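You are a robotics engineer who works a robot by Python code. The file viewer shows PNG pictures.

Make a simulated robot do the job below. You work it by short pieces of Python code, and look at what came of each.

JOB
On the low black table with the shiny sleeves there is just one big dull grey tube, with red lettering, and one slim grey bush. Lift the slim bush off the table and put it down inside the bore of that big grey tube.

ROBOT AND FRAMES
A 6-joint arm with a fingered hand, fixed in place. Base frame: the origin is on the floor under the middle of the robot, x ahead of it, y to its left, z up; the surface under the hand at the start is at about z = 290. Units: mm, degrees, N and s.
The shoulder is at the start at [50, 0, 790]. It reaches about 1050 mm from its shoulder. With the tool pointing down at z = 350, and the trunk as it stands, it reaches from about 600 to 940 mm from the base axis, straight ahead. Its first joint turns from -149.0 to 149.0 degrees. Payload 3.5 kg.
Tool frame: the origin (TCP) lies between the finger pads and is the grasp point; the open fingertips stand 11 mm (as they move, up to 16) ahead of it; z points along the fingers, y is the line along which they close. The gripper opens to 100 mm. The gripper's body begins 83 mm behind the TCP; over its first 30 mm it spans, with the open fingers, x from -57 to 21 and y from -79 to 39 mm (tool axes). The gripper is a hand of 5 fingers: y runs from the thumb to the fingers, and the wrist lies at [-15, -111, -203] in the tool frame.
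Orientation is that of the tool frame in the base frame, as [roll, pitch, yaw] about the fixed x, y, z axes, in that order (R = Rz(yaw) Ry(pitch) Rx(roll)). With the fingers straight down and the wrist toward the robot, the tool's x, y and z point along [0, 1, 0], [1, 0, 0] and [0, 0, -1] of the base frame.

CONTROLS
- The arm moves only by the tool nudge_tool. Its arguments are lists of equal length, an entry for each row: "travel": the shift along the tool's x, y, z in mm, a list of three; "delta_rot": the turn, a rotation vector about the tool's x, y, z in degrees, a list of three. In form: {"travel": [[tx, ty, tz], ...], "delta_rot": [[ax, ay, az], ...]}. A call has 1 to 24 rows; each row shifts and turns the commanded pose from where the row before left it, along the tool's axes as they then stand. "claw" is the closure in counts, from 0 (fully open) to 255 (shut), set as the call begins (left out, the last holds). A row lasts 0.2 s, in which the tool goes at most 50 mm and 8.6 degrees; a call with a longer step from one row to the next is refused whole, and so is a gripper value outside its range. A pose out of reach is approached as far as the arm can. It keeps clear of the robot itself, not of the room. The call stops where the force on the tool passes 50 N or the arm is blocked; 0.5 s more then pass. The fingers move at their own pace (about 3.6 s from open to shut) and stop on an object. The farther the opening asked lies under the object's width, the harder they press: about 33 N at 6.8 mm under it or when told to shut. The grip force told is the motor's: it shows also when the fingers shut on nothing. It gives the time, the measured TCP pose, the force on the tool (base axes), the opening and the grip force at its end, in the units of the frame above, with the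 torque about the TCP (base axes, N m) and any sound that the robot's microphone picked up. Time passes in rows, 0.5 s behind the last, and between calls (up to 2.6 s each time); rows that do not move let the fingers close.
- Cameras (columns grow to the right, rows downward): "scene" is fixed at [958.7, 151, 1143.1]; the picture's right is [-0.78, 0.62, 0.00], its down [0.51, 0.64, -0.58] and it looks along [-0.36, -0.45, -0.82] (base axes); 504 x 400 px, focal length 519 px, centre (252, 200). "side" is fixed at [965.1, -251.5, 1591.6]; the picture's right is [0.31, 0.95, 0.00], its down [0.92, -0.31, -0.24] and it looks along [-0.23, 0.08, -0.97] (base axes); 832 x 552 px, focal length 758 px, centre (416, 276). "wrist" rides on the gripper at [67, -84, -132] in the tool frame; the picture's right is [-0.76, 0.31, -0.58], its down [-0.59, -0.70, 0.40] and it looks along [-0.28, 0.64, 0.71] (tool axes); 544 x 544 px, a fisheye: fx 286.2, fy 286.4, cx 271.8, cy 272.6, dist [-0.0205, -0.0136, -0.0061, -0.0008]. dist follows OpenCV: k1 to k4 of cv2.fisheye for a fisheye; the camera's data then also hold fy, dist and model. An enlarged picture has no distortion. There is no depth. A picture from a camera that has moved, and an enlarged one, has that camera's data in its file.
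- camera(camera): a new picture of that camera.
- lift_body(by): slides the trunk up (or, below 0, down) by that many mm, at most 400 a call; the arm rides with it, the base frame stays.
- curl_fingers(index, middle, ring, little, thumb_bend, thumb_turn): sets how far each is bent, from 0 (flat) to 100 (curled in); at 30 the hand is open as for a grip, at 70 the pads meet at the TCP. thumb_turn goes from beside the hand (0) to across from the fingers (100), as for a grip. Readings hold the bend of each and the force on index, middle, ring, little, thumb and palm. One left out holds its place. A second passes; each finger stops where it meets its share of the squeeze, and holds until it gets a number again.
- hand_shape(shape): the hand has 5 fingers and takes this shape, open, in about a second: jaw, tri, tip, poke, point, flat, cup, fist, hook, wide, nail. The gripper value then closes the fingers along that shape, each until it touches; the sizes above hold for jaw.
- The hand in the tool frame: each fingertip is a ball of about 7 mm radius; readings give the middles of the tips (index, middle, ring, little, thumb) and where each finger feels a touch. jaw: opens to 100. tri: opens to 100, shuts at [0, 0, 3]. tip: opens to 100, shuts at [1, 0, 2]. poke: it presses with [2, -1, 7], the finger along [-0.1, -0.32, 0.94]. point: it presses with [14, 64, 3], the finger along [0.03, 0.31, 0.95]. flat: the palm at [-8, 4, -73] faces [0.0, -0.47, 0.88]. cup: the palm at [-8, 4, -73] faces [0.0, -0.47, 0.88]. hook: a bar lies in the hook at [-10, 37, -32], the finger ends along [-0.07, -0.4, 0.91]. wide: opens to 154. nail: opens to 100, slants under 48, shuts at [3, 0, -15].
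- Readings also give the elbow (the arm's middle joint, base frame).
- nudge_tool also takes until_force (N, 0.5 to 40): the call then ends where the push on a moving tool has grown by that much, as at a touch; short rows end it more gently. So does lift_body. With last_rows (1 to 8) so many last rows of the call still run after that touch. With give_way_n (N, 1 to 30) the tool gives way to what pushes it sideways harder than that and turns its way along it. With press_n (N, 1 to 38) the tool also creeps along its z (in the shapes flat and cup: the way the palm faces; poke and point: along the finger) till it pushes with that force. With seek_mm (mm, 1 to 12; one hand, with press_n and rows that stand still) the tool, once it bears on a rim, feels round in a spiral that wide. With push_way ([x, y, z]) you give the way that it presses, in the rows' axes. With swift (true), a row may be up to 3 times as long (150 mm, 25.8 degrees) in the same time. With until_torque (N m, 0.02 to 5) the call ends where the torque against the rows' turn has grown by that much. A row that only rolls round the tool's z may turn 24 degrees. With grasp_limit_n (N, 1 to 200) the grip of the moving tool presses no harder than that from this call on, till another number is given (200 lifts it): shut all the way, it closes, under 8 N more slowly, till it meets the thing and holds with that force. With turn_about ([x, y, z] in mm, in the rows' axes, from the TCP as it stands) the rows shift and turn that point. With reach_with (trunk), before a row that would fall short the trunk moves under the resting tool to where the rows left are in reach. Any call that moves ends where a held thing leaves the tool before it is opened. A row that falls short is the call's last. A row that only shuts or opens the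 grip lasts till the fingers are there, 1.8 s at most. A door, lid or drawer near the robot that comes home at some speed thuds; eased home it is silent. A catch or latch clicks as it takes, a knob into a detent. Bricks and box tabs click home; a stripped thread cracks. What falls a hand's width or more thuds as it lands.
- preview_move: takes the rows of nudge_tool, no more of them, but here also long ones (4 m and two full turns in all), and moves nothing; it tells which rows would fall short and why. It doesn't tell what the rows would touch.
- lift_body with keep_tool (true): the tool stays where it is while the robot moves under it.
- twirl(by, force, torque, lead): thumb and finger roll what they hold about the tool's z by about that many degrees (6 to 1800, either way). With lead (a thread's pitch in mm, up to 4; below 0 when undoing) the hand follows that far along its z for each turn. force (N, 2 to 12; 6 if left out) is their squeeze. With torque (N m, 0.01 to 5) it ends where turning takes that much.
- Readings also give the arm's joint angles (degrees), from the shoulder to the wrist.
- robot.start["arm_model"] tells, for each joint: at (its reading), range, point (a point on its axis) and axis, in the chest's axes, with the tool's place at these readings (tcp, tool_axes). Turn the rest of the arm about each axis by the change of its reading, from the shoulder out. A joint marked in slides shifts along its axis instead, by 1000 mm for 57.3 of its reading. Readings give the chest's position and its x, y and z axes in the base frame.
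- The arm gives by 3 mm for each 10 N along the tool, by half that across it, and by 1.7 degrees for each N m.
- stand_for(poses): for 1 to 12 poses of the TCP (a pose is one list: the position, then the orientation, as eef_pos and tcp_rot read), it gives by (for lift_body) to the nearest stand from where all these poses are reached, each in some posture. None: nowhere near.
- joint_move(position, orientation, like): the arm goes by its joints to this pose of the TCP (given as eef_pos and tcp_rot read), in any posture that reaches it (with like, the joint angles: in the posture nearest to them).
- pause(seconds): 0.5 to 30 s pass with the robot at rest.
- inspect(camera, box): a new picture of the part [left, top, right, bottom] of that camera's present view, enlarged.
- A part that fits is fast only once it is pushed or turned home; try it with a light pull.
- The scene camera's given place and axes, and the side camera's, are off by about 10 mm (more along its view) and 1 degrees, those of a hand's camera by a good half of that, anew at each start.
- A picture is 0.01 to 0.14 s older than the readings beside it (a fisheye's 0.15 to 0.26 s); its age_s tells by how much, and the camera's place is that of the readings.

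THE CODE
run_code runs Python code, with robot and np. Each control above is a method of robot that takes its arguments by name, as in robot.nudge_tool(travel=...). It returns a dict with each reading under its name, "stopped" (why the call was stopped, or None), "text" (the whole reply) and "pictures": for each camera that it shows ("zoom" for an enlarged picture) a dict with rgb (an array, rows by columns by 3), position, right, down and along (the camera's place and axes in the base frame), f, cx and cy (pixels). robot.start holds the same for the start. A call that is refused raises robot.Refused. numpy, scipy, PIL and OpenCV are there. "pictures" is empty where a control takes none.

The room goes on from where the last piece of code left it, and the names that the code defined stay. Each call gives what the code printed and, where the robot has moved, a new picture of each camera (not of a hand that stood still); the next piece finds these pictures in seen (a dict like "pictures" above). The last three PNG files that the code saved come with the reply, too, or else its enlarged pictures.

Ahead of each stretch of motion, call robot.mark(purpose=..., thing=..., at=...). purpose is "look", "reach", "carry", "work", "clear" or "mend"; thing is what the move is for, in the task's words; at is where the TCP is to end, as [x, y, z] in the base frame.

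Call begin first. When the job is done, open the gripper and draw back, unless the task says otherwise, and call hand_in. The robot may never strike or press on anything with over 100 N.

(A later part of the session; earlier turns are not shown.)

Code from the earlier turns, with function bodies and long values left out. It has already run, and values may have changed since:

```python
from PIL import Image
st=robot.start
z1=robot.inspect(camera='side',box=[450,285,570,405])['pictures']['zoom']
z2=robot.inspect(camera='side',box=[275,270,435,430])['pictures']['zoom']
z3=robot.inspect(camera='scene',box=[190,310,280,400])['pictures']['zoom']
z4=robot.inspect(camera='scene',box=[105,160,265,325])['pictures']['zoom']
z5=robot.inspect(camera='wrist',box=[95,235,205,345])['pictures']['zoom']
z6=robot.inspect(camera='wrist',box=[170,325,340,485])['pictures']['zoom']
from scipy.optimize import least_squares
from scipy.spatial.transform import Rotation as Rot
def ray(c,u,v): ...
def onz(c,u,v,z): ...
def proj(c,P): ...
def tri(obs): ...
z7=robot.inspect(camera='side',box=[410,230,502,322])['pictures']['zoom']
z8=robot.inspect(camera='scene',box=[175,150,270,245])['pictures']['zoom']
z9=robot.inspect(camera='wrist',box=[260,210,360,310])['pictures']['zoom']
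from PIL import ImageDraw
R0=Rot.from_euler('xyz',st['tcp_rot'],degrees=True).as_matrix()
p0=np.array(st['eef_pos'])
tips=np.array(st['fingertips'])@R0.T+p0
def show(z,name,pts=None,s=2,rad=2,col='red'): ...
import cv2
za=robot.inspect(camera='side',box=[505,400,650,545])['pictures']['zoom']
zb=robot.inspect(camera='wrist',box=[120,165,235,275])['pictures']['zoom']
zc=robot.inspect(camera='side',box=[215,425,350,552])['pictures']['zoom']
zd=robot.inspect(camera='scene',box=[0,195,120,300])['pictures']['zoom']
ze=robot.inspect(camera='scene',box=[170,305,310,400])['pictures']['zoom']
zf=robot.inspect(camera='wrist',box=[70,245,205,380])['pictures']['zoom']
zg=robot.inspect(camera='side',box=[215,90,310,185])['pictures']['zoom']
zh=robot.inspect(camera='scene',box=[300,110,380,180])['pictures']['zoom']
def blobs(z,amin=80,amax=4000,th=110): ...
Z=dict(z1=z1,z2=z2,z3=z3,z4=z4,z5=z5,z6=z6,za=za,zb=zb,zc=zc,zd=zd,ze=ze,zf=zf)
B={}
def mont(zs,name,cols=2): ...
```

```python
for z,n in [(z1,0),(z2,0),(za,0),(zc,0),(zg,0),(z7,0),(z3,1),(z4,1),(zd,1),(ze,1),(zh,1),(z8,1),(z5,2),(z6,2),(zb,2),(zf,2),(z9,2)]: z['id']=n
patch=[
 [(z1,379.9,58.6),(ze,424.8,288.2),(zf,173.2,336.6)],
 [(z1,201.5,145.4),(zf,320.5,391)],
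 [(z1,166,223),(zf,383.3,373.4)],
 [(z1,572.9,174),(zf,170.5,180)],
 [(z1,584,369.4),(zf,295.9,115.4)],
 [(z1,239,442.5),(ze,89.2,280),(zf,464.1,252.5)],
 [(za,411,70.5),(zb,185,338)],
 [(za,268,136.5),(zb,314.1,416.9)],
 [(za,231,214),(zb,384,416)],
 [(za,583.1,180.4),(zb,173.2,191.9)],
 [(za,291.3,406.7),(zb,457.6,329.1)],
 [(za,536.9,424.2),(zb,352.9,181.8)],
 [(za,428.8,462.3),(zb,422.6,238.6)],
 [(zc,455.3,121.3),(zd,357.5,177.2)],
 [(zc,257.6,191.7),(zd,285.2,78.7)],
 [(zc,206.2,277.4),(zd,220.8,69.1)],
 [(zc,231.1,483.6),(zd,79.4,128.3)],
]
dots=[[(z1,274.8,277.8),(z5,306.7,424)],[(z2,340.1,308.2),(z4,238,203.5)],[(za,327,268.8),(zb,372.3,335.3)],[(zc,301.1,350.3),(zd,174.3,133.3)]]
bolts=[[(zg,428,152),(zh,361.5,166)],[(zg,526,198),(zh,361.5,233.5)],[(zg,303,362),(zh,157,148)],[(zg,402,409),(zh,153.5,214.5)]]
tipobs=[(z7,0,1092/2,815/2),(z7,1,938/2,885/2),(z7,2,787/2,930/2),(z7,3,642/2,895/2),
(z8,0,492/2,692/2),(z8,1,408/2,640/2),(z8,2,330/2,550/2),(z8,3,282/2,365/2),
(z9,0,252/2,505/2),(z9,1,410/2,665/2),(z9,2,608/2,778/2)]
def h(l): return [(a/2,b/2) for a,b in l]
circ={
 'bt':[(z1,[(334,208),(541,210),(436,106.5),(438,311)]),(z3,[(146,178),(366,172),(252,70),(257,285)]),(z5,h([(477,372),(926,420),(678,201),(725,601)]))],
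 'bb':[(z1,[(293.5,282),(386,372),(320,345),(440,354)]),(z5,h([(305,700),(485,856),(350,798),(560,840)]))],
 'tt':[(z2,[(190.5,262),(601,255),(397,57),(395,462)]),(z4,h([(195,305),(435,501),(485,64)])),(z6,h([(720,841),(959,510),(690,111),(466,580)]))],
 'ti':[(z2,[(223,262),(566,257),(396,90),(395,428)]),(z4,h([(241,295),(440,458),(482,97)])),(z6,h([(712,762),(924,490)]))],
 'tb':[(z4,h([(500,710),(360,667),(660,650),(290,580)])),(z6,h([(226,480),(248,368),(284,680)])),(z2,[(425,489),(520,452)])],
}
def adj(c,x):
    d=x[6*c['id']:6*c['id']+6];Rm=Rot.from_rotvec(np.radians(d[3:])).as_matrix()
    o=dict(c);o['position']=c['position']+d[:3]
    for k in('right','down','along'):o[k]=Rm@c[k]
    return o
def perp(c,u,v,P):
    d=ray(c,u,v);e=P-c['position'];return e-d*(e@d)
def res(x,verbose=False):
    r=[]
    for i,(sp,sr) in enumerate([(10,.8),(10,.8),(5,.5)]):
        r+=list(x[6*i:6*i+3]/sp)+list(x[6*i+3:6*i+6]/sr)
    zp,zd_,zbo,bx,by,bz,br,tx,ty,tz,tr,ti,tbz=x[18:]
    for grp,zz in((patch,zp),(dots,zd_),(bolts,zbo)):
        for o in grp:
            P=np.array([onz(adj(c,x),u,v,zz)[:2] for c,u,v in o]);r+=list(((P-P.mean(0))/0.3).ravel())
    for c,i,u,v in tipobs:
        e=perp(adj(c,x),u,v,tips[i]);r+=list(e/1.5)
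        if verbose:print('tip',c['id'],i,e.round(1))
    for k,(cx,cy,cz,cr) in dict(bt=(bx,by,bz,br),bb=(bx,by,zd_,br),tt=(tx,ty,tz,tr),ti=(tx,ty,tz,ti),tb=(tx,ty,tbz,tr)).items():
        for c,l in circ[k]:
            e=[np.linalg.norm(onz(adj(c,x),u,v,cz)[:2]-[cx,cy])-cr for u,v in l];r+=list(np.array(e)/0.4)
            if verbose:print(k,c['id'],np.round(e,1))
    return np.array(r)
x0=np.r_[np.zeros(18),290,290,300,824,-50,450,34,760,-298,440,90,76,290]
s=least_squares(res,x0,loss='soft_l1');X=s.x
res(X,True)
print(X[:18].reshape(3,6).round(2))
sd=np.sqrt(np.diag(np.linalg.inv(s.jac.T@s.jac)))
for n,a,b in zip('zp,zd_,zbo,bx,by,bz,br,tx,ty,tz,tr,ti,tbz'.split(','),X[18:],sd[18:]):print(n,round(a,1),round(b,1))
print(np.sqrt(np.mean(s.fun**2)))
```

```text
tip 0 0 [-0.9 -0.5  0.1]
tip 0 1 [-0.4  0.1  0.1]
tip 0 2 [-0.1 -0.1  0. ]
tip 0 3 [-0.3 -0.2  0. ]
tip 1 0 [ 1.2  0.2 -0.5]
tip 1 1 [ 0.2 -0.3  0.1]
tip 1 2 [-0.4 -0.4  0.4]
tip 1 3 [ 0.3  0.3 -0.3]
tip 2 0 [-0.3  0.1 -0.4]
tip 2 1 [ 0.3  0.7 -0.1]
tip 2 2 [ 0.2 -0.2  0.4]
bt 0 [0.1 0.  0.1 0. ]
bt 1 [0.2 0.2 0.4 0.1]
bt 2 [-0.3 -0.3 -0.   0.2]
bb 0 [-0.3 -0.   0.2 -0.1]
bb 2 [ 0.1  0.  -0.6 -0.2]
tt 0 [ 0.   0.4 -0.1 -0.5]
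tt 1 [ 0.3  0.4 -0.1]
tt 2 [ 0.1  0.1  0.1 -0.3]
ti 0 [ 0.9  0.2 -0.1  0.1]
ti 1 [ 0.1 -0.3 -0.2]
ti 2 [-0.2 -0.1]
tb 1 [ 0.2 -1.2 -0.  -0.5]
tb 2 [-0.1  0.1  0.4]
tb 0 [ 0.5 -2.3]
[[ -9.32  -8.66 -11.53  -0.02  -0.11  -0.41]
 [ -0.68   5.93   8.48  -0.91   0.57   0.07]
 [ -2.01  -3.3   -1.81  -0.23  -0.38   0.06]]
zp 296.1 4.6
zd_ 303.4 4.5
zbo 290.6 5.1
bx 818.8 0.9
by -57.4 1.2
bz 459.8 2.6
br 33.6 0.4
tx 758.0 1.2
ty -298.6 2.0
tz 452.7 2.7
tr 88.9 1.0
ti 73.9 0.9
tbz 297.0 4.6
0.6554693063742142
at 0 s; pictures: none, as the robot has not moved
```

```python
cur=st
def brief(r):
    for k,v in r.items():
        if k not in('pictures','text','chest axes','arm_model'):print(k,v)
def Rof(r):return Rot.from_euler('xyz',r['tcp_rot'],degrees=True).as_matrix()
def bez(ctrl,n):
    from math import comb
    c=np.array(ctrl,float);m=len(c)-1;t=np.linspace(0,1,400)[:,None]
    P=sum(comb(m,i)*t**i*(1-t)**(m-i)*c[i] for i in range(m+1))
    L=np.r_[0,np.cumsum(np.linalg.norm(np.diff(P,axis=0),axis=1))]
    u=(1-np.cos(np.linspace(0,np.pi,n+1)))/2*L[-1]
    return np.c_[[np.interp(u,L,P[:,k]) for k in range(3)]].T
def rows(P):
    T=np.diff(P,axis=0)@R0
    return dict(travel=T.round(2).tolist(),delta_rot=[[0,0,0]]*len(T))
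goal=[819,-51.5,495]
P=bez([cur['eef_pos'],[819,-51.5,580],goal],9)
rw=rows(P)
allp=np.array([cur['eef_pos'],goal,[819,-51.5,435],[819,-51.5,630],[758,-292,630],[758,-292,432]])
print(robot.preview_move(**rows(allp))['text'])
robot.mark(purpose='reach',thing='slim grey bush',at=[819,-51.5,435])
cur=robot.nudge_tool(**rw);brief(cur)
```

```text
every row is in reach
fingertips at the last pose, as now bent (base frame): [[813.0, -286.0, 431.0], [815.0, -303.0, 427.0], [815.0, -320.0, 431.0], [811.0, -335.0, 452.0], [700.0, -292.0, 428.0]]
stopped None
time 2.2
eef_pos [819.1, -51.2, 493.8]
tcp_rot [-179.9, 0.1, 89.9]
wrist_force [-0.5, -0.3, -0.3]
ft_torque [0.02, -0.01, 0.02]
gripper_width 99.9
grasp_force 0.0
shape jaw
bend [30.0, 30.0, 30.0, 30.0, 30.0, 98.0]
finger forces [0.1, 0.0, 0.1, 0.0, 0.0, 0.1]
fingertips [[6.0, 55.1, 0.7], [-10.8, 57.0, 3.8], [-28.1, 57.4, 0.0], [-43.5, 52.8, -21.4], [0.0, -57.7, 3.5]]
joint angles [5.7, 81.3, 0.0, 10.8, 4.8, -44.6, -8.0]
elbow [611.9, -55.8, 699.9]
joints allow a turn about the tool's z of [110.0, -90.0]
trunk travel left (down, up) [-285.0, 425.0]
chest position [0.9, 1.4, 798.9]
at 2 s; pictures: scene, wrist, side
```

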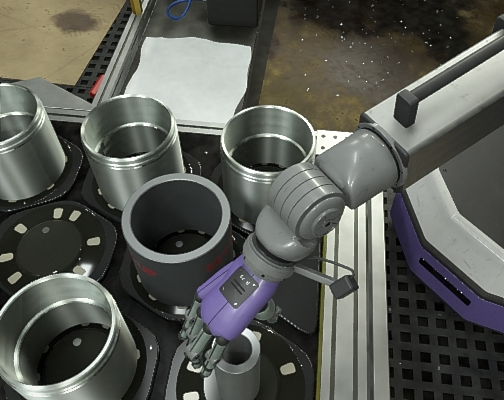

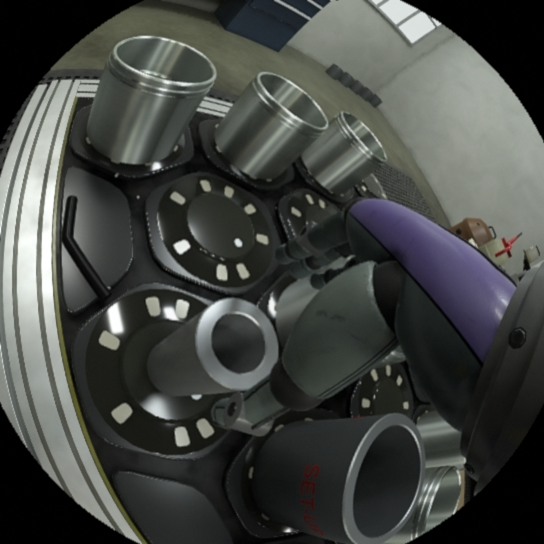

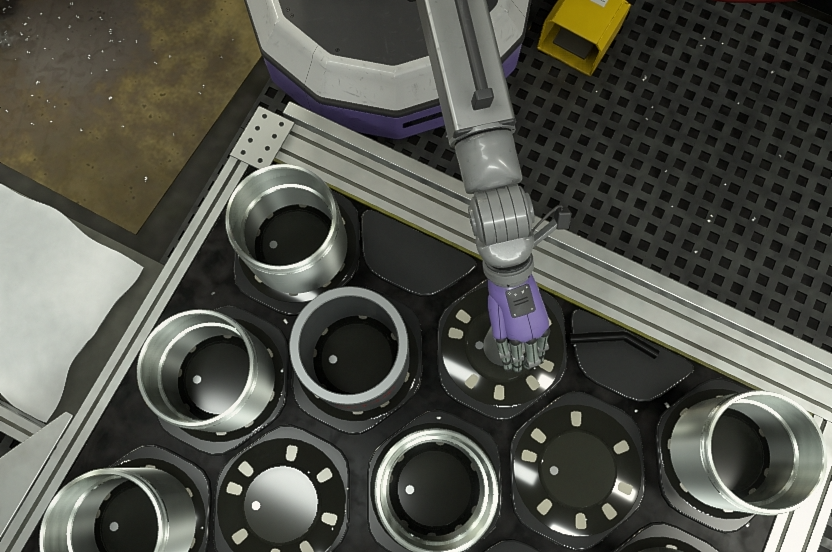

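```python
y1=robot.inspect(camera='wrist',box=[135,275,295,435])['pictures']['zoom'];y1['id']=2
y2=robot.inspect(camera='scene',box=[170,280,290,400])['pictures']['zoom'];y2['id']=1
y3=robot.inspect(camera='wrist',box=[150,170,290,300])['pictures']['zoom'];y3['id']=2
y4=robot.inspect(camera='wrist',box=[320,405,450,544])['pictures']['zoom'];y4['id']=2
def circle(x,y,z,r,n=48):
    a=np.linspace(0,2*np.pi,n,endpoint=False);return np.c_[x+r*np.cos(a),y+r*np.sin(a),np.full(n,z)]
def model(X):
    zp,zd_,zbo,bx,by,bz,br,tx,ty,tz,tr,ti,tbz=X[18:]
    return np.r_[circle(bx,by,bz,br),circle(bx,by,zd_,br),circle(tx,ty,tz,tr),circle(tx,ty,tz,ti)]
def tipsof(r):return np.array(r['fingertips'])@Rof(r).T+r['eef_pos']
M=np.r_[model(X),tipsof(cur)]
show(y1,'y1.png',proj(adj(y1,X),M),rad=3);show(y2,'y2.png',proj(adj(y2,X),M),rad=3);show(y4,'y4.png',proj(adj(y4,X),M),rad=3)
for b in blobs(y3):print(b.round(1),onz(adj(y3,X),*b,X[18]).round(1))
for o in patch+dots:print(onz(adj(o[0][0],X),*o[0][1:],X[18]).round(1))
```

```text
[236.4 104.2] [1098.1   53.4  296.1]
[323.5 132.1] [1122.7   15.7  296.1]
[129.5 146.3] [1036.3   72.5  296.1]
[400.8 198.3] [1122.3  -33.   296.1]
[446.  305.5] [1082.8  -79.5  296.1]
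[153.4 328.9] [969.   19.8 296.1]
[361.5 318.6] [1041.1  -47.2  296.1]
[377.1 418.1] [1000.7  -75.4  296.1]
[303.4 422.8] [975.3 -48.8 296.1]
[738.4 -28.3 296.1]
[ 748.1 -103.1  296.1]
[ 771.5 -125.5  296.1]
[802.9  24.6 296.1]
[872.5   2.2 296.1]
[ 856.9 -127.3  296.1]
[971.3  17.  296.1]
[977.6 -52.4 296.1]
[1003.1  -79.4  296.1]
[1039.    70.4  296.1]
[1086.1  -83.4  296.1]
[1126.4   13.   296.1]
[1126.   -36.3  296.1]
[ 872.3 -448.2  296.1]
[ 873.2 -526.2  296.1]
[ 897.  -552.8  296.1]
[ 970.9 -563.7  296.1]
[803.9 -94.1 296.1]
[ 746.4 -337.6  296.1]
[1037.9  -48.4  296.1]
[ 933.7 -526.3  296.1]
at 2 s; pictures: y1.png, y2.png, y4.png
```

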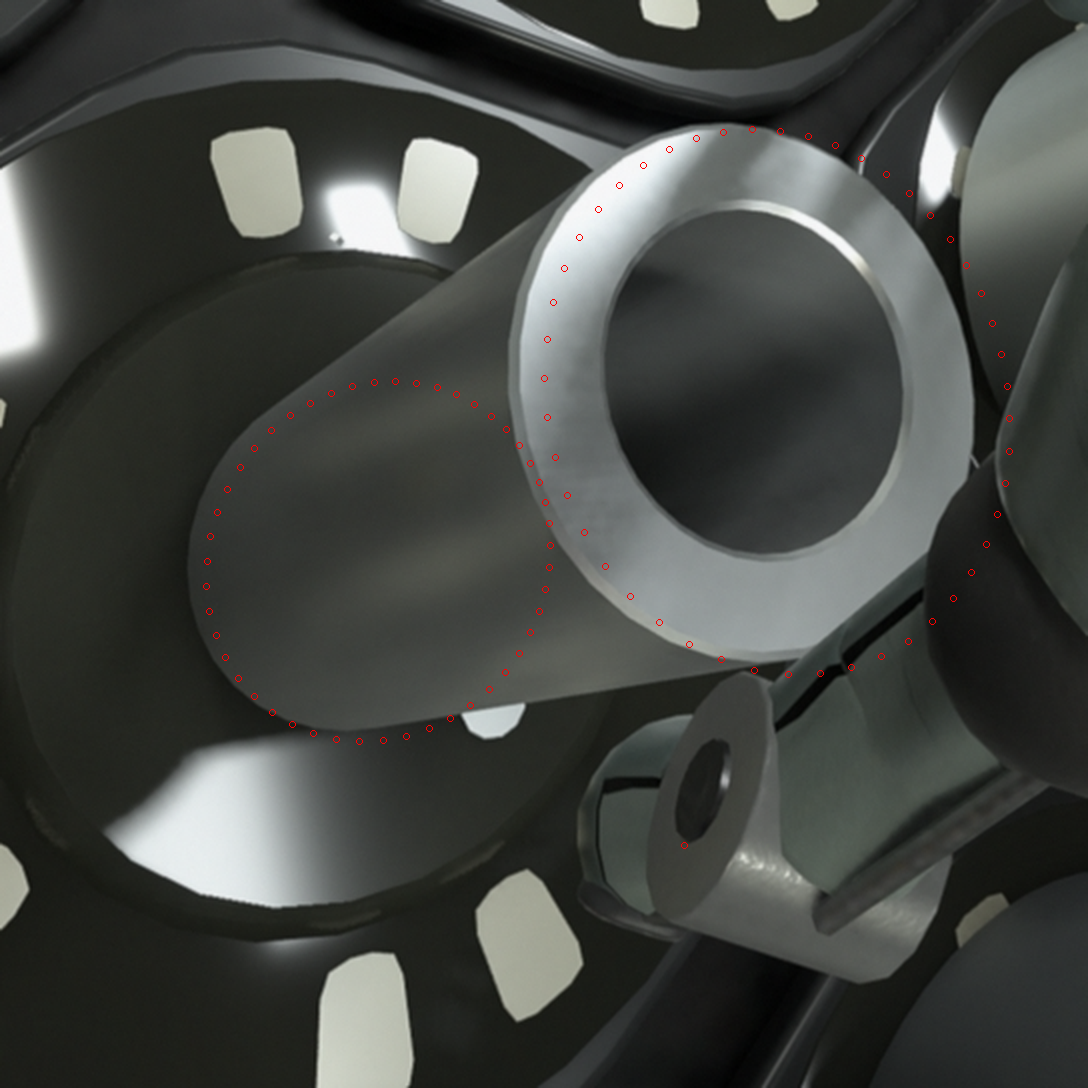

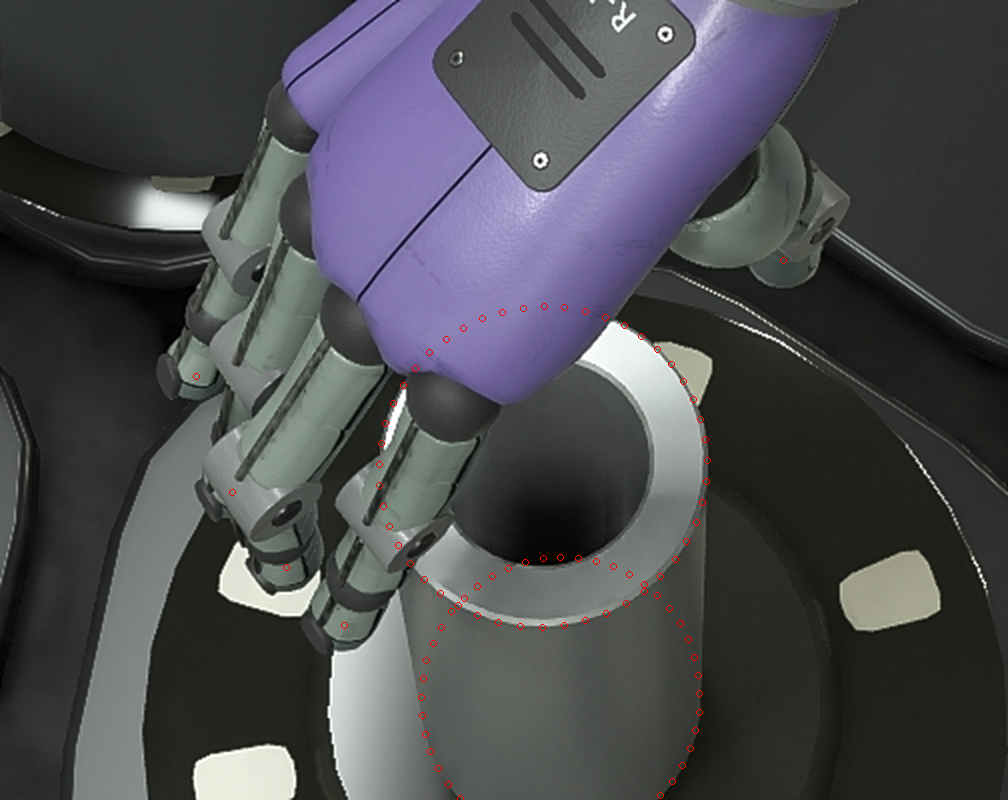

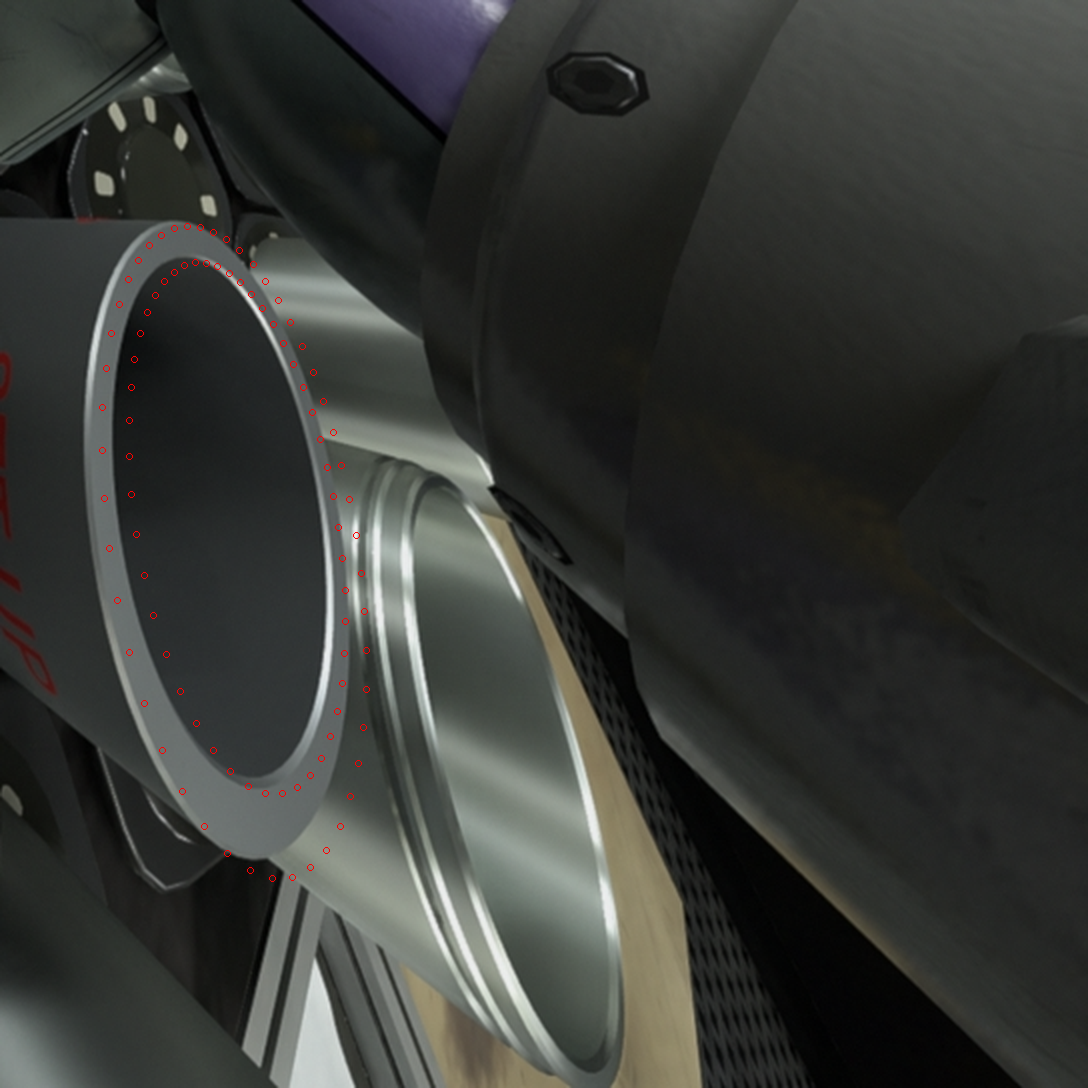

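```python
patch[6].append((y3,153.4,328.9));patch[7].append((y3,303.4,422.8));patch[8].append((y3,377.1,418.1));patch[9].append((y3,129.5,146.3))
patch[10].append((y3,446,305.5));patch[11].append((y3,323.5,132.1));patch[12].append((y3,400.8,198.3));dots[2].append((y3,361.5,318.6))
patch[4].append((y1,257/2,180/2));patch[2].append((y1,528/2,945/2))
circ['bt'].append((y1,h([(508,370),(728,122),(975,410),(690,648),(560,570)])))
circ['bb'].append((y1,h([(188,565),(340,731),(230,680),(235,440)])))
circ['tt'].append((y4,h([(84,440),(178,220),(351,640),(253,860)])))
tips=np.r_[tips[:5],tipsof(cur)]
tipobs+= [(y2,9,784/2,257/2),(y2,5,346/2,622/2),(y2,8,196/2,374/2)]
s=least_squares(res,X,loss='soft_l1');X=s.x
res(X,True)
print(X[:18].reshape(3,6).round(2))
sd=np.sqrt(np.diag(np.linalg.inv(s.jac.T@s.jac)))
for n,a,b in zip('zp,zd_,zbo,bx,by,bz,br,tx,ty,tz,tr,ti,tbz'.split(','),X[18:],sd[18:]):print(n,round(a,1),round(b,1))
print(np.sqrt(np.mean(s.fun**2)))
# hand joints in the tool frame
def tool(P,r):return ((P-np.array(r['eef_pos']))@Rof(r)).round(1)
sh=np.array(cur['eef_pos'])-p0
def shifted(c):
    c=adj(c,X);c['position']=c['position']+sh;return c
for n,o in dict(idxMCP=[(shifted(z7),1108/2,365/2),(shifted(z8),655/2,265/2),(adj(y2,X),455/2,398/2)],
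  idxPIPside=[(shifted(z9),461/2,252/2),(shifted(z8),603/2,532/2),(adj(y2,X),421/2,545/2)],
  midPIP=[(shifted(z7),965/2,810/2),(shifted(z8),383/2,452/2),(adj(y2,X),262/2,483/2)],
  litPIP=[(shifted(z7),570/2,685/2),(shifted(z8),352/2,160/2),(adj(y2,X),243/2,245/2)],
  thIPside=[(adj(y1,X),702/2,790/2),(adj(y2,X),822/2,231/2)]).items():
    P,e=tri(o);print(n,tool(P,cur),e)
```

```text
tip 0 0 [-0.7 -0.7  0. ]
tip 0 1 [-0.4  0.3  0.1]
tip 0 2 [-0.3  0.5  0.1]
tip 0 3 [-0.5  0.7  0.2]
tip 1 0 [ 1.5  0.2 -0.6]
tip 1 1 [ 0.3 -0.1 -0. ]
tip 1 2 [-0.6  0.   0.2]
tip 1 3 [ 0.1  1.3 -0.9]
tip 2 0 [-0.1  0.4 -0.2]
tip 2 1 [ 0.6  1.2 -0.1]
tip 2 2 [0.5 0.5 0.2]
tip 1 9 [ 1.5 -2.   0.2]
tip 1 5 [-0.3 -3.4  1.1]
tip 1 8 [-1.3 -2.1  1. ]
bt 0 [-0.1 -0.  -0.1  0.1]
bt 1 [ 0.3  0.   0.4 -0. ]
bt 2 [-0.7  0.   0.  -0. ]
bt 2 [ 0.   0.1 -0.2 -0.1  1.8]
bb 0 [-0.2 -0.2  0.2 -0.3]
bb 2 [ 0.1  0.1 -0.7 -0.1]
bb 2 [0.1 0.1 0.  0.3]
tt 0 [-0.1  0.3 -0.1 -0.6]
tt 1 [ 0.2  0.3 -0.2]
tt 2 [ 0.2  0.3 -0.1 -0.7]
tt 2 [ 1.4  0.7  0.1 -0.5]
ti 0 [ 0.9  0.2 -0.1  0.1]
ti 1 [-0.1 -0.4 -0.2]
ti 2 [-0.1  0.2]
tb 1 [ 0.2 -1.3  0.1 -0.7]
tb 2 [-0.1 -0.1  0.7]
tb 0 [ 0.4 -2.6]
[[-3.17 -7.89  9.71 -0.12 -0.06  0.29]
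 [-0.41 13.86 20.25 -0.85  0.58  0.75]
 [-5.47 -4.25  1.39 -0.18 -0.18  0.75]]
zp 286.0 1.3
zd_ 293.5 1.3
zbo 280.3 2.3
bx 818.1 0.6
by -55.6 0.6
bz 454.4 1.1
br 34.5 0.1
tx 759.0 0.7
ty -303.3 0.7
tz 447.4 1.1
tr 91.1 0.2
ti 75.7 0.2
tbz 288.1 1.5
0.8498110504403001
idxMCP [ 12.1  27.5 -81. ] [0.9, 1.4, 1.9]
idxPIPside [ 16.8  40.6 -38.6] [0.7, 1.2, 1.8]
midPIP [-10.6  57.9 -40.3] [1.3, 1.8, 2.1]
litPIP [-46.6  36.4 -52.4] [0.7, 1.2, 1.8]
thIPside [ 10.1 -61.4 -21.1] [0.1, 0.1]
at 2 s; pictures: none, as the robot has not moved
```

```python
goal=[818.5,-50.5,434]
robot.mark(purpose='reach',thing='slim grey bush',at=goal)
cur=robot.nudge_tool(**rows(bez([cur['eef_pos'],goal],5)));brief(cur)
if cur['stopped'] is None and np.linalg.norm(cur['wrist_force'])<3 and max(cur['finger forces'])<1:
    cur=robot.nudge_tool(travel=[[0,0,0]],delta_rot=[[0,0,0]],claw=255);print();brief(cur)
```

```text
stopped None
time 3.5
eef_pos [818.1, -50.3, 434.4]
tcp_rot [-179.9, 0.0, 89.9]
wrist_force [-0.4, 0.6, 0.9]
ft_torque [-0.01, 0.03, 0.02]
gripper_width 99.9
grasp_force 0.0
shape jaw
bend [30.0, 30.0, 30.0, 30.0, 30.0, 98.0]
finger forces [0.1, 0.0, 0.0, 0.0, 0.0, 0.0]
fingertips [[6.0, 55.1, 0.7], [-10.8, 57.0, 3.8], [-28.1, 57.4, 0.0], [-43.5, 52.8, -21.4], [0.0, -57.7, 3.5]]
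joint angles [5.6, 76.4, 0.0, 11.4, 5.2, -39.7, -8.5]
elbow [607.8, -55.2, 653.2]
joints allow a turn about the tool's z of [110.0, -90.0]
trunk travel left (down, up) [-285.0, 425.0]
chest position [0.9, 1.4, 798.9]

stopped None
time 6.9
eef_pos [818.8, -48.9, 434.9]
tcp_rot [-179.3, 0.0, 89.8]
wrist_force [-0.3, 1.4, 1.1]
mean force [0.4, 0.28, 0.01]
ft_torque [0.04, 0.35, -0.07]
gripper_width 58.0
grasp_force 32.7
shape jaw
bend [46.0, 45.0, 49.0, 48.0, 50.0, 100.0]
finger forces [19.7, 8.9, 1.6, 0.1, 29.5, 0.0]
fingertips [[5.6, 35.6, 3.5], [-11.0, 38.6, 3.9], [-28.3, 33.5, 1.2], [-42.6, 35.3, -12.5], [0.7, -34.4, 2.5]]
touch [[6.2, 29.6, -19.2], [-9.3, 35.0, 4.2], [-25.5, 27.9, 1.9], None, [-0.6, -29.0, 3.5]]
joint angles [5.6, 76.5, 0.0, 11.5, 5.0, -40.4, -8.2]
elbow [608.9, -56.2, 657.5]
joints allow a turn about the tool's z of [110.0, -90.0]
trunk travel left (down, up) [-285.0, 425.0]
chest position [0.8, 1.4, 798.9]
at 7 s; pictures: scene, wrist, side
```

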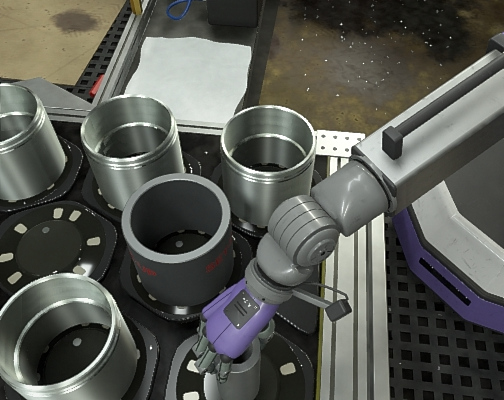

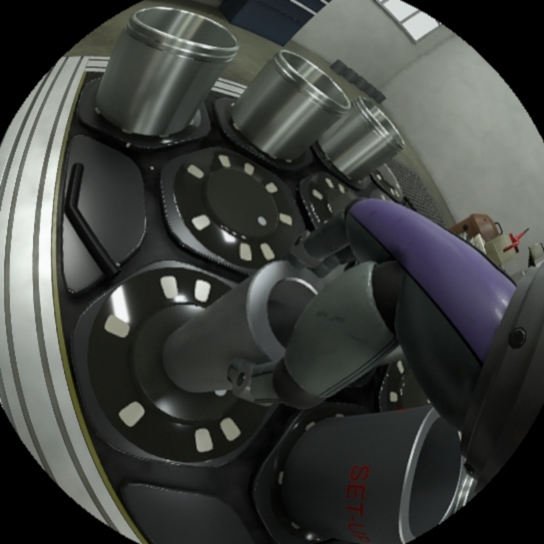

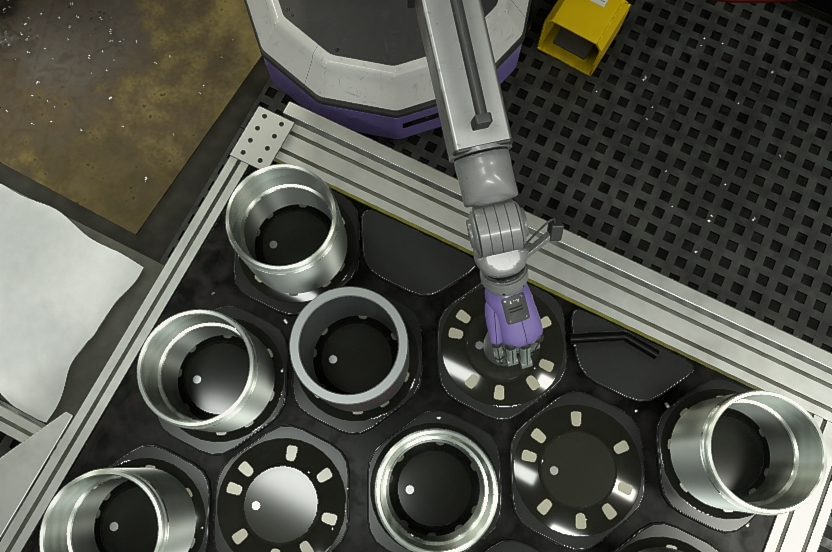

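```python
g0=cur
w0=robot.inspect(camera='wrist',box=[150,230,340,420])['pictures']['zoom'];w0['id']=2
robot.mark(purpose='carry',thing='slim grey bush',at=[757,-297,435])
cur=robot.nudge_tool(travel=[[0,0,-d] for d in (2,3,4,5,5,4,2)],delta_rot=[[0,0,0]]*7);brief(cur)
w1=robot.inspect(camera='wrist',box=[150,230,340,420])['pictures']['zoom'];w1['id']=2
s1=robot.inspect(camera='scene',box=[170,280,290,400])['pictures']['zoom'];s1['id']=1
mont([w0,w1,s1],'m1.png',3)
```

```text
stopped None
time 8.8
eef_pos [818.9, -48.3, 460.1]
tcp_rot [-179.8, 0.0, 90.1]
wrist_force [-0.2, 0.1, -9.2]
ft_torque [0.05, 0.07, -0.03]
gripper_width 54.7
grasp_force 33.4
shape jaw
bend [46.0, 44.0, 49.0, 48.0, 54.0, 100.0]
finger forces [17.1, 9.8, 3.2, 0.0, 28.0, 0.1]
fingertips [[5.6, 35.6, 3.5], [-10.9, 40.2, 4.4], [-27.9, 34.2, -0.3], [-42.6, 35.3, -12.5], [-0.2, -33.6, 2.3]]
touch [[4.4, 28.9, -16.0], [-9.7, 35.0, 4.0], [-26.0, 28.1, 0.7], None, [-0.9, -28.8, 3.1]]
joint angles [5.7, 78.6, 0.0, 11.1, 5.1, -41.9, -8.3]
elbow [607.7, -56.5, 675.7]
joints allow a turn about the tool's z of [110.0, -90.0]
trunk travel left (down, up) [-285.0, 425.0]
chest position [2.7, 0.2, 798.5]
at 9 s; pictures: scene, wrist, side, m1.png
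```

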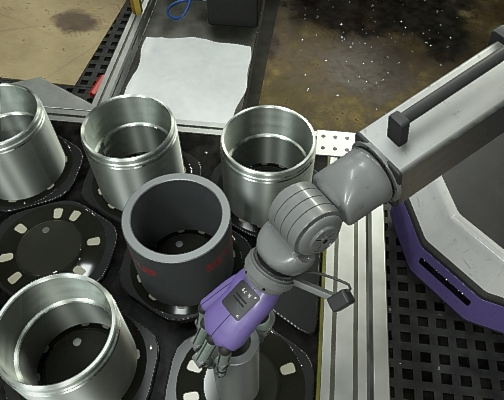

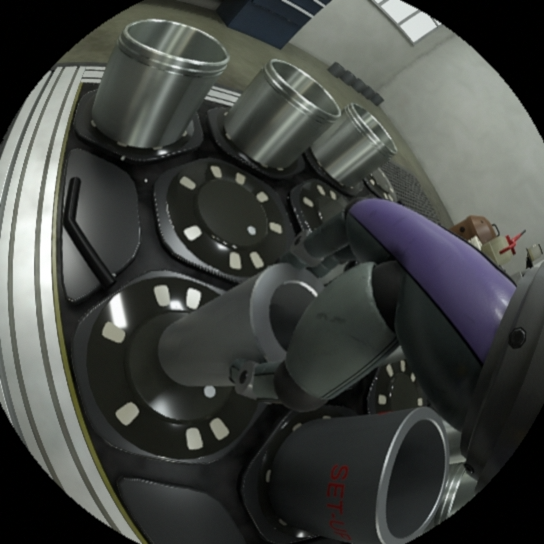

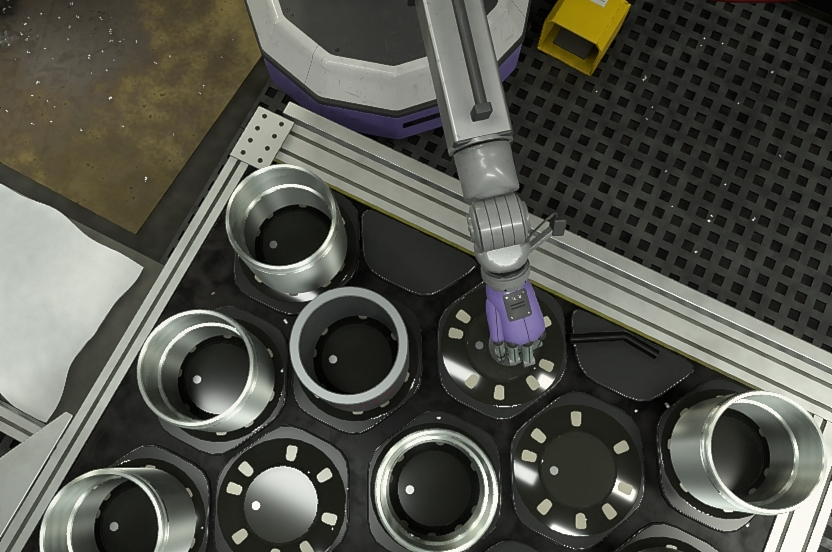

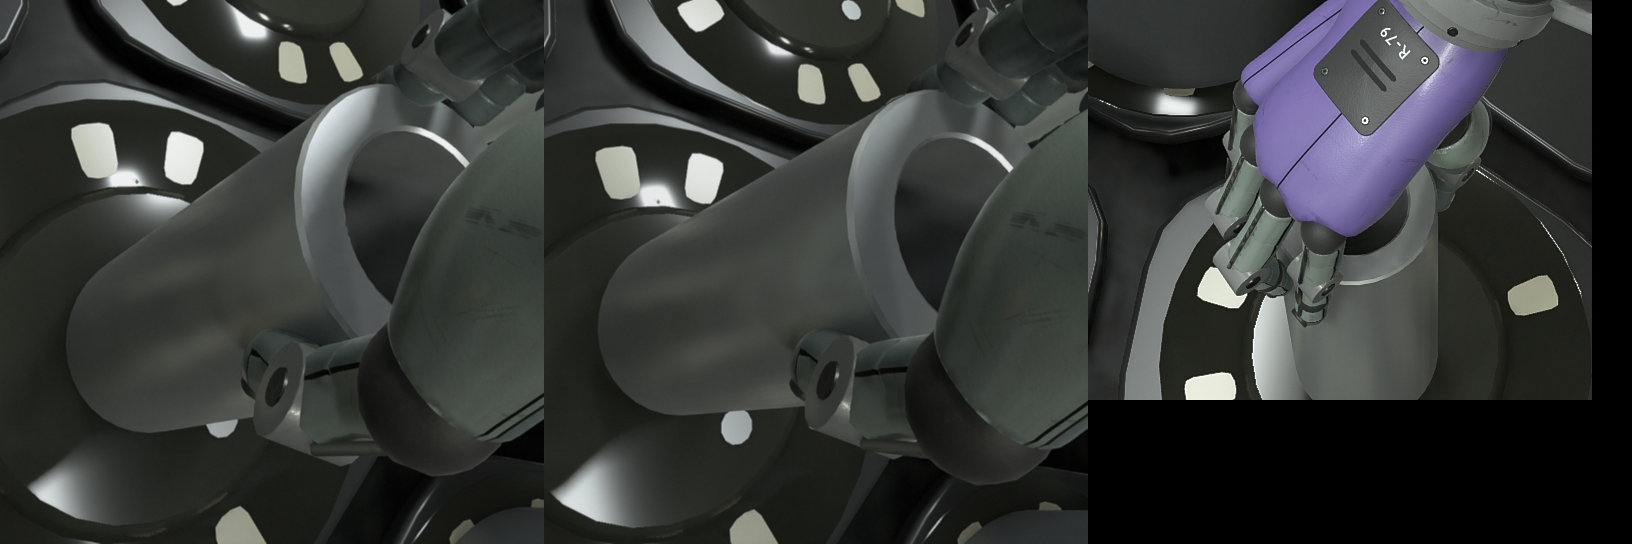

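```python
r=robot.inspect(camera='wrist',box=[150,230,340,420]);w2=r['pictures']['zoom'];w2['id']=2
print(r['text'][:600])
BR=X[24];BL=X[23]-X[19]
def fitbush(top,bot,sil,r):
    def f(p):
        T=p[:3];a=np.array([p[3],p[4],-1.]);a/=np.linalg.norm(a);o=[]
        for L,C in((top,T),(bot,T+a*BL)):
            for c,l in L:
                c=adj(c,X)
                for u,v in l:
                    d=ray(c,u,v);P=c['position']+d*((C-c['position'])@a)/(d@a);o.append(np.linalg.norm(P-C)-BR)
        for c,l in sil:
            c=adj(c,X)
            for u,v in l:
                n=np.cross(ray(c,u,v),a);n/=np.linalg.norm(n);o.append(abs((T-c['position'])@n)-BR)
        return o
    s=least_squares(f,np.r_[np.array(r['eef_pos'])+[0,-6,18],0,0]);p=s.x
    a=np.array([p[3],p[4],-1.]);a/=np.linalg.norm(a)
    print('top',p[:3].round(1),'tool',tool(p[:3],r),'bottom',(p[:3]+a*BL).round(1),'tilt',np.degrees(np.arctan(p[3:])).round(1),'res',s.fun.round(1))
    return p[:3],a
fitbush([(w0,[(295,195),(366,85),(320,113),(322,293)])],[(w0,[(66,345),(140,432),(85,400),(85,284)])],[(w0,[(188,204),(235,420)])],g0)
fitbush([(w1,[(303,203),(372,91),(328,121),(330,302)])],[(w1,[(54,328),(130,415),(73,383),(73,272)])],[(w1,[(235,164),(250,407)])],cur)
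show(w0,'a.png');show(w2,'b.png');show(s1,'c.png')
```

```text
2.43 times; it has an f, cx and cy of its own
top [817.3 -57.7 456.8] tool [ -8.8  -1.7 -21.9] bottom [817.1 -57.1 295.9] tilt [-0.1  0.2] res [ 0.2 -0.3  0.1 -0.2 -0.1  0.1 -0.1  0.1  0.2  0.2]
top [818.2 -59.  480.3] tool [-10.7  -0.8 -20.2] bottom [822.  -49.2 319.8] tilt [1.4 3.5] res [ 0.3 -0.4 -0.1 -0.3  0.3 -0.1 -0.1 -0.3  0.6  0.2]
at 9 s; pictures: a.png, b.png, c.png
```

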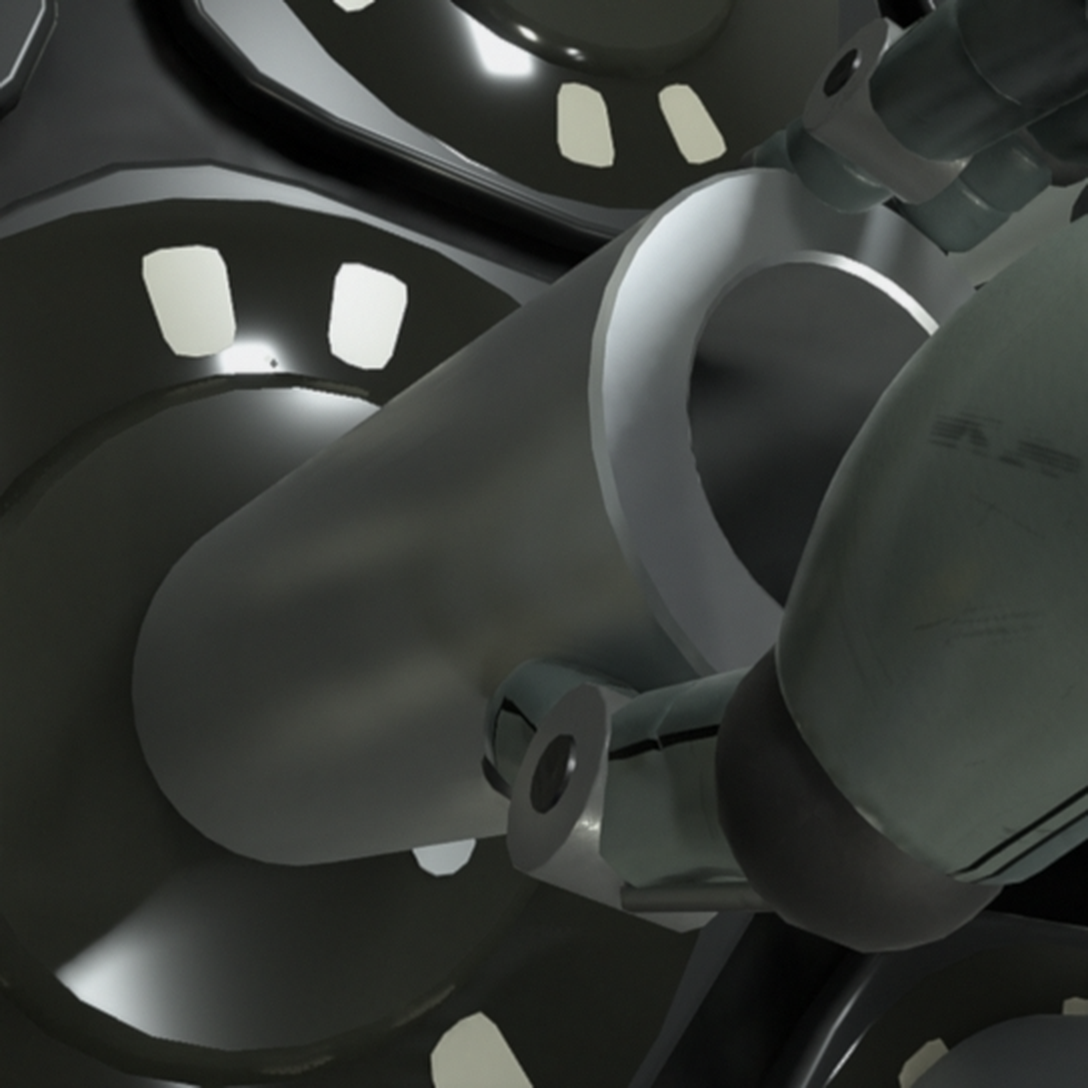

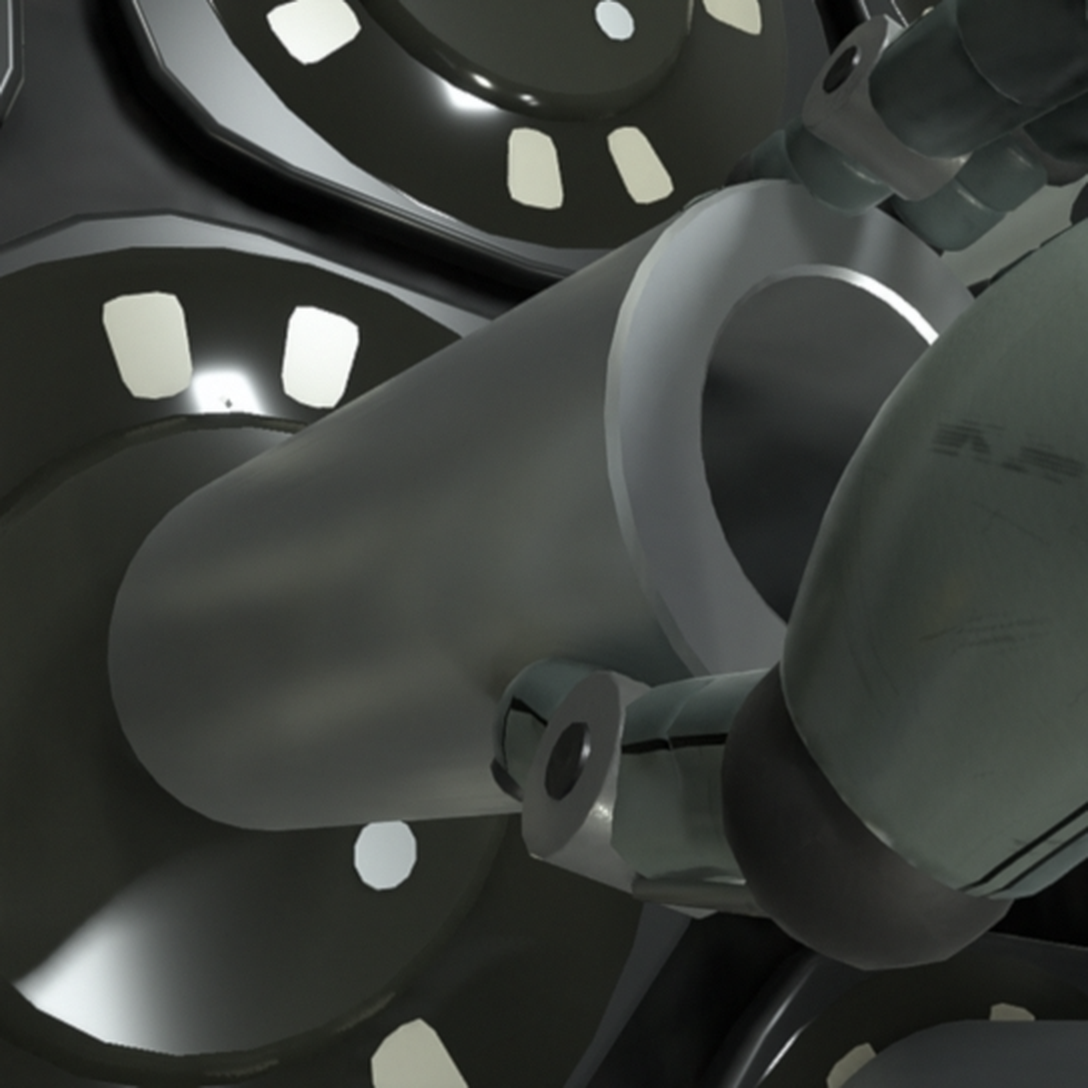

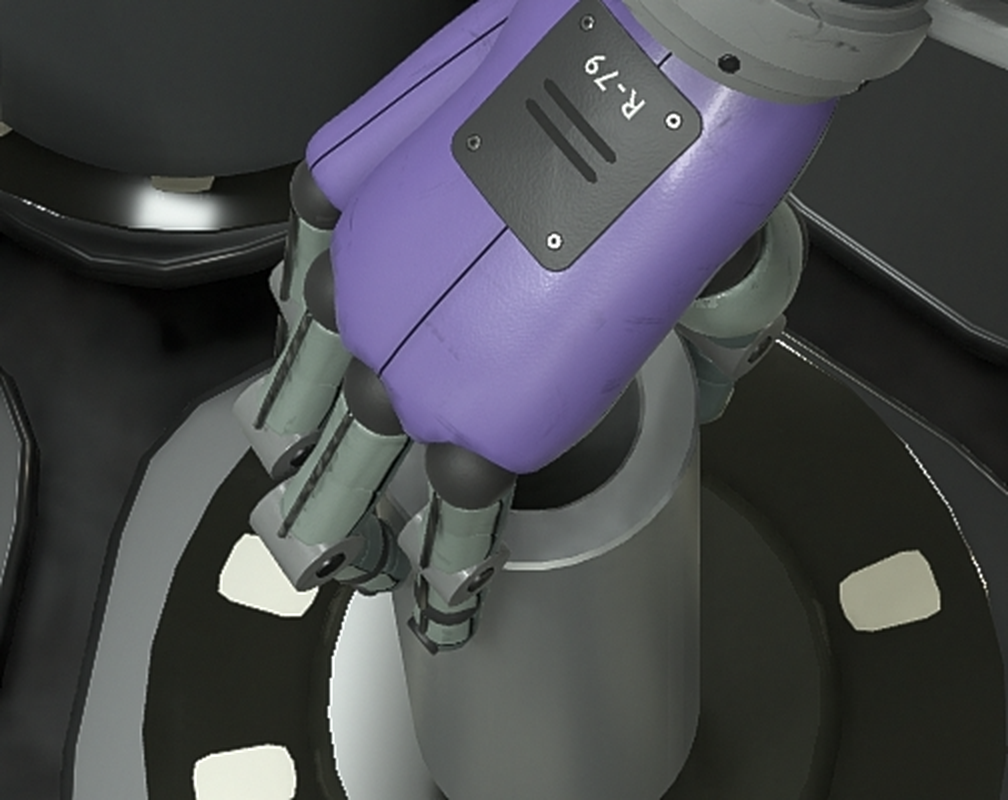

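```python
def rows2(P,Rs,rv):
    # rv: whole turn, rotation vector in base axes (deg), spread by path length
    D=np.diff(P,axis=0);w=np.linalg.norm(D,axis=1);w/=w.sum()
    R=Rs.copy();T=[];A=[]
    for d,k in zip(D,w):
        T.append((d@R).round(2).tolist());a=(np.array(rv)*k)@R;A.append(a.round(3).tolist())
        R=R@Rot.from_rotvec(np.radians(a)).as_matrix()
    return dict(travel=T,delta_rot=A)
a=np.array([np.tan(np.radians(1.5)),np.tan(np.radians(3.3)),-1]);a/=np.linalg.norm(a)
rv=np.degrees(np.cross(a,[0,0,-1]));print(rv)
c=np.array(cur['eef_pos']);end=[758,-295,620]
P=bez([c,[c[0],c[1],630],[c[0]-5,c[1]-20,680],[758,-295,665],end],20)
for p in P:print(p.round(0),'gap to tube',round(np.linalg.norm(p[:2]+[0,-9]-X[25:27])-91-35),'foot over rim',round(p[2]-143-450))
robot.mark(purpose='carry',thing='slim grey bush',at=[758,-295,436])
cur=robot.nudge_tool(**rows2(P,Rof(cur),rv));brief(cur)
w3=robot.inspect(camera='wrist',box=[150,230,340,420])['pictures']['zoom'];w3['id']=2
w4=robot.inspect(camera='wrist',box=[110,270,290,450])['pictures']['zoom'];w4['id']=2
s3=robot.inspect(camera='scene',box=[90,100,260,270])['pictures']['zoom'];s3['id']=1
M=model(X)[96:]
show(w3,'a.png');show(w4,'b.png',proj(adj(w4,X),M),rad=3);show(s3,'c.png',proj(adj(s3,X),M))
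```

```text
[-3.29704934  1.49734337  0.        ]
[819. -48. 460.] gap to tube 127 foot over rim -133
[819. -48. 463.] gap to tube 127 foot over rim -130
[819. -48. 470.] gap to tube 127 foot over rim -123
[819. -48. 482.] gap to tube 127 foot over rim -111
[819. -49. 499.] gap to tube 127 foot over rim -94
[818. -50. 519.] gap to tube 125 foot over rim -74
[818. -53. 543.] gap to tube 123 foot over rim -50
[816. -58. 569.] gap to tube 117 foot over rim -24
[814. -69. 596.] gap to tube 106 foot over rim 3
[809. -87. 621.] gap to tube 87 foot over rim 28
[ 803. -113.  638.] gap to tube 61 foot over rim 45
[ 796. -141.  649.] gap to tube 31 foot over rim 56
[ 789. -171.  654.] gap to tube 1 foot over rim 61
[ 782. -199.  655.] gap to tube -28 foot over rim 62
[ 775. -225.  653.] gap to tube -55 foot over rim 60
[ 769. -249.  649.] gap to tube -79 foot over rim 56
[ 765. -268.  643.] gap to tube -99 foot over rim 50
[ 761. -282.  637.] gap to tube -114 foot over rim 44
[ 759. -291.  629.] gap to tube -123 foot over rim 36
[ 758. -295.  622.] gap to tube -125 foot over rim 29
[ 758. -295.  620.] gap to tube -125 foot over rim 27
stopped stopped in row 9: the held thing left the tool; the commanded pose is now the measured one
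time 10.9
eef_pos [811.7, -73.9, 596.8]
tcp_rot [-179.5, 0.9, 89.9]
wrist_force [0.0, -0.2, 0.8]
ft_torque [0.06, 0.02, 0.01]
gripper_width 18.9
grasp_force 0.0
shape jaw
bend [65.0, 60.0, 57.0, 53.0, 65.0, 100.0]
finger forces [0.0, 0.1, 0.1, 0.0, 0.0, 0.1]
fingertips [[5.9, 16.5, 2.8], [-10.4, 19.5, 3.6], [-26.4, 23.8, 0.1], [-43.6, 30.1, -12.3], [0.3, -11.0, 1.8]]
joint angles [7.5, 90.3, 0.0, 10.2, 4.6, -53.9, -9.2]
elbow [603.5, -72.1, 793.6]
joints allow a turn about the tool's z of [120.0, -100.0]
trunk travel left (down, up) [-285.0, 425.0]
chest position [1.6, 0.9, 797.9]
stopped in row 9 the held thing left the tool; the commanded pose is now the measured one
at 12 s; pictures: scene, wrist, side, a.png, b.png, c.png
```

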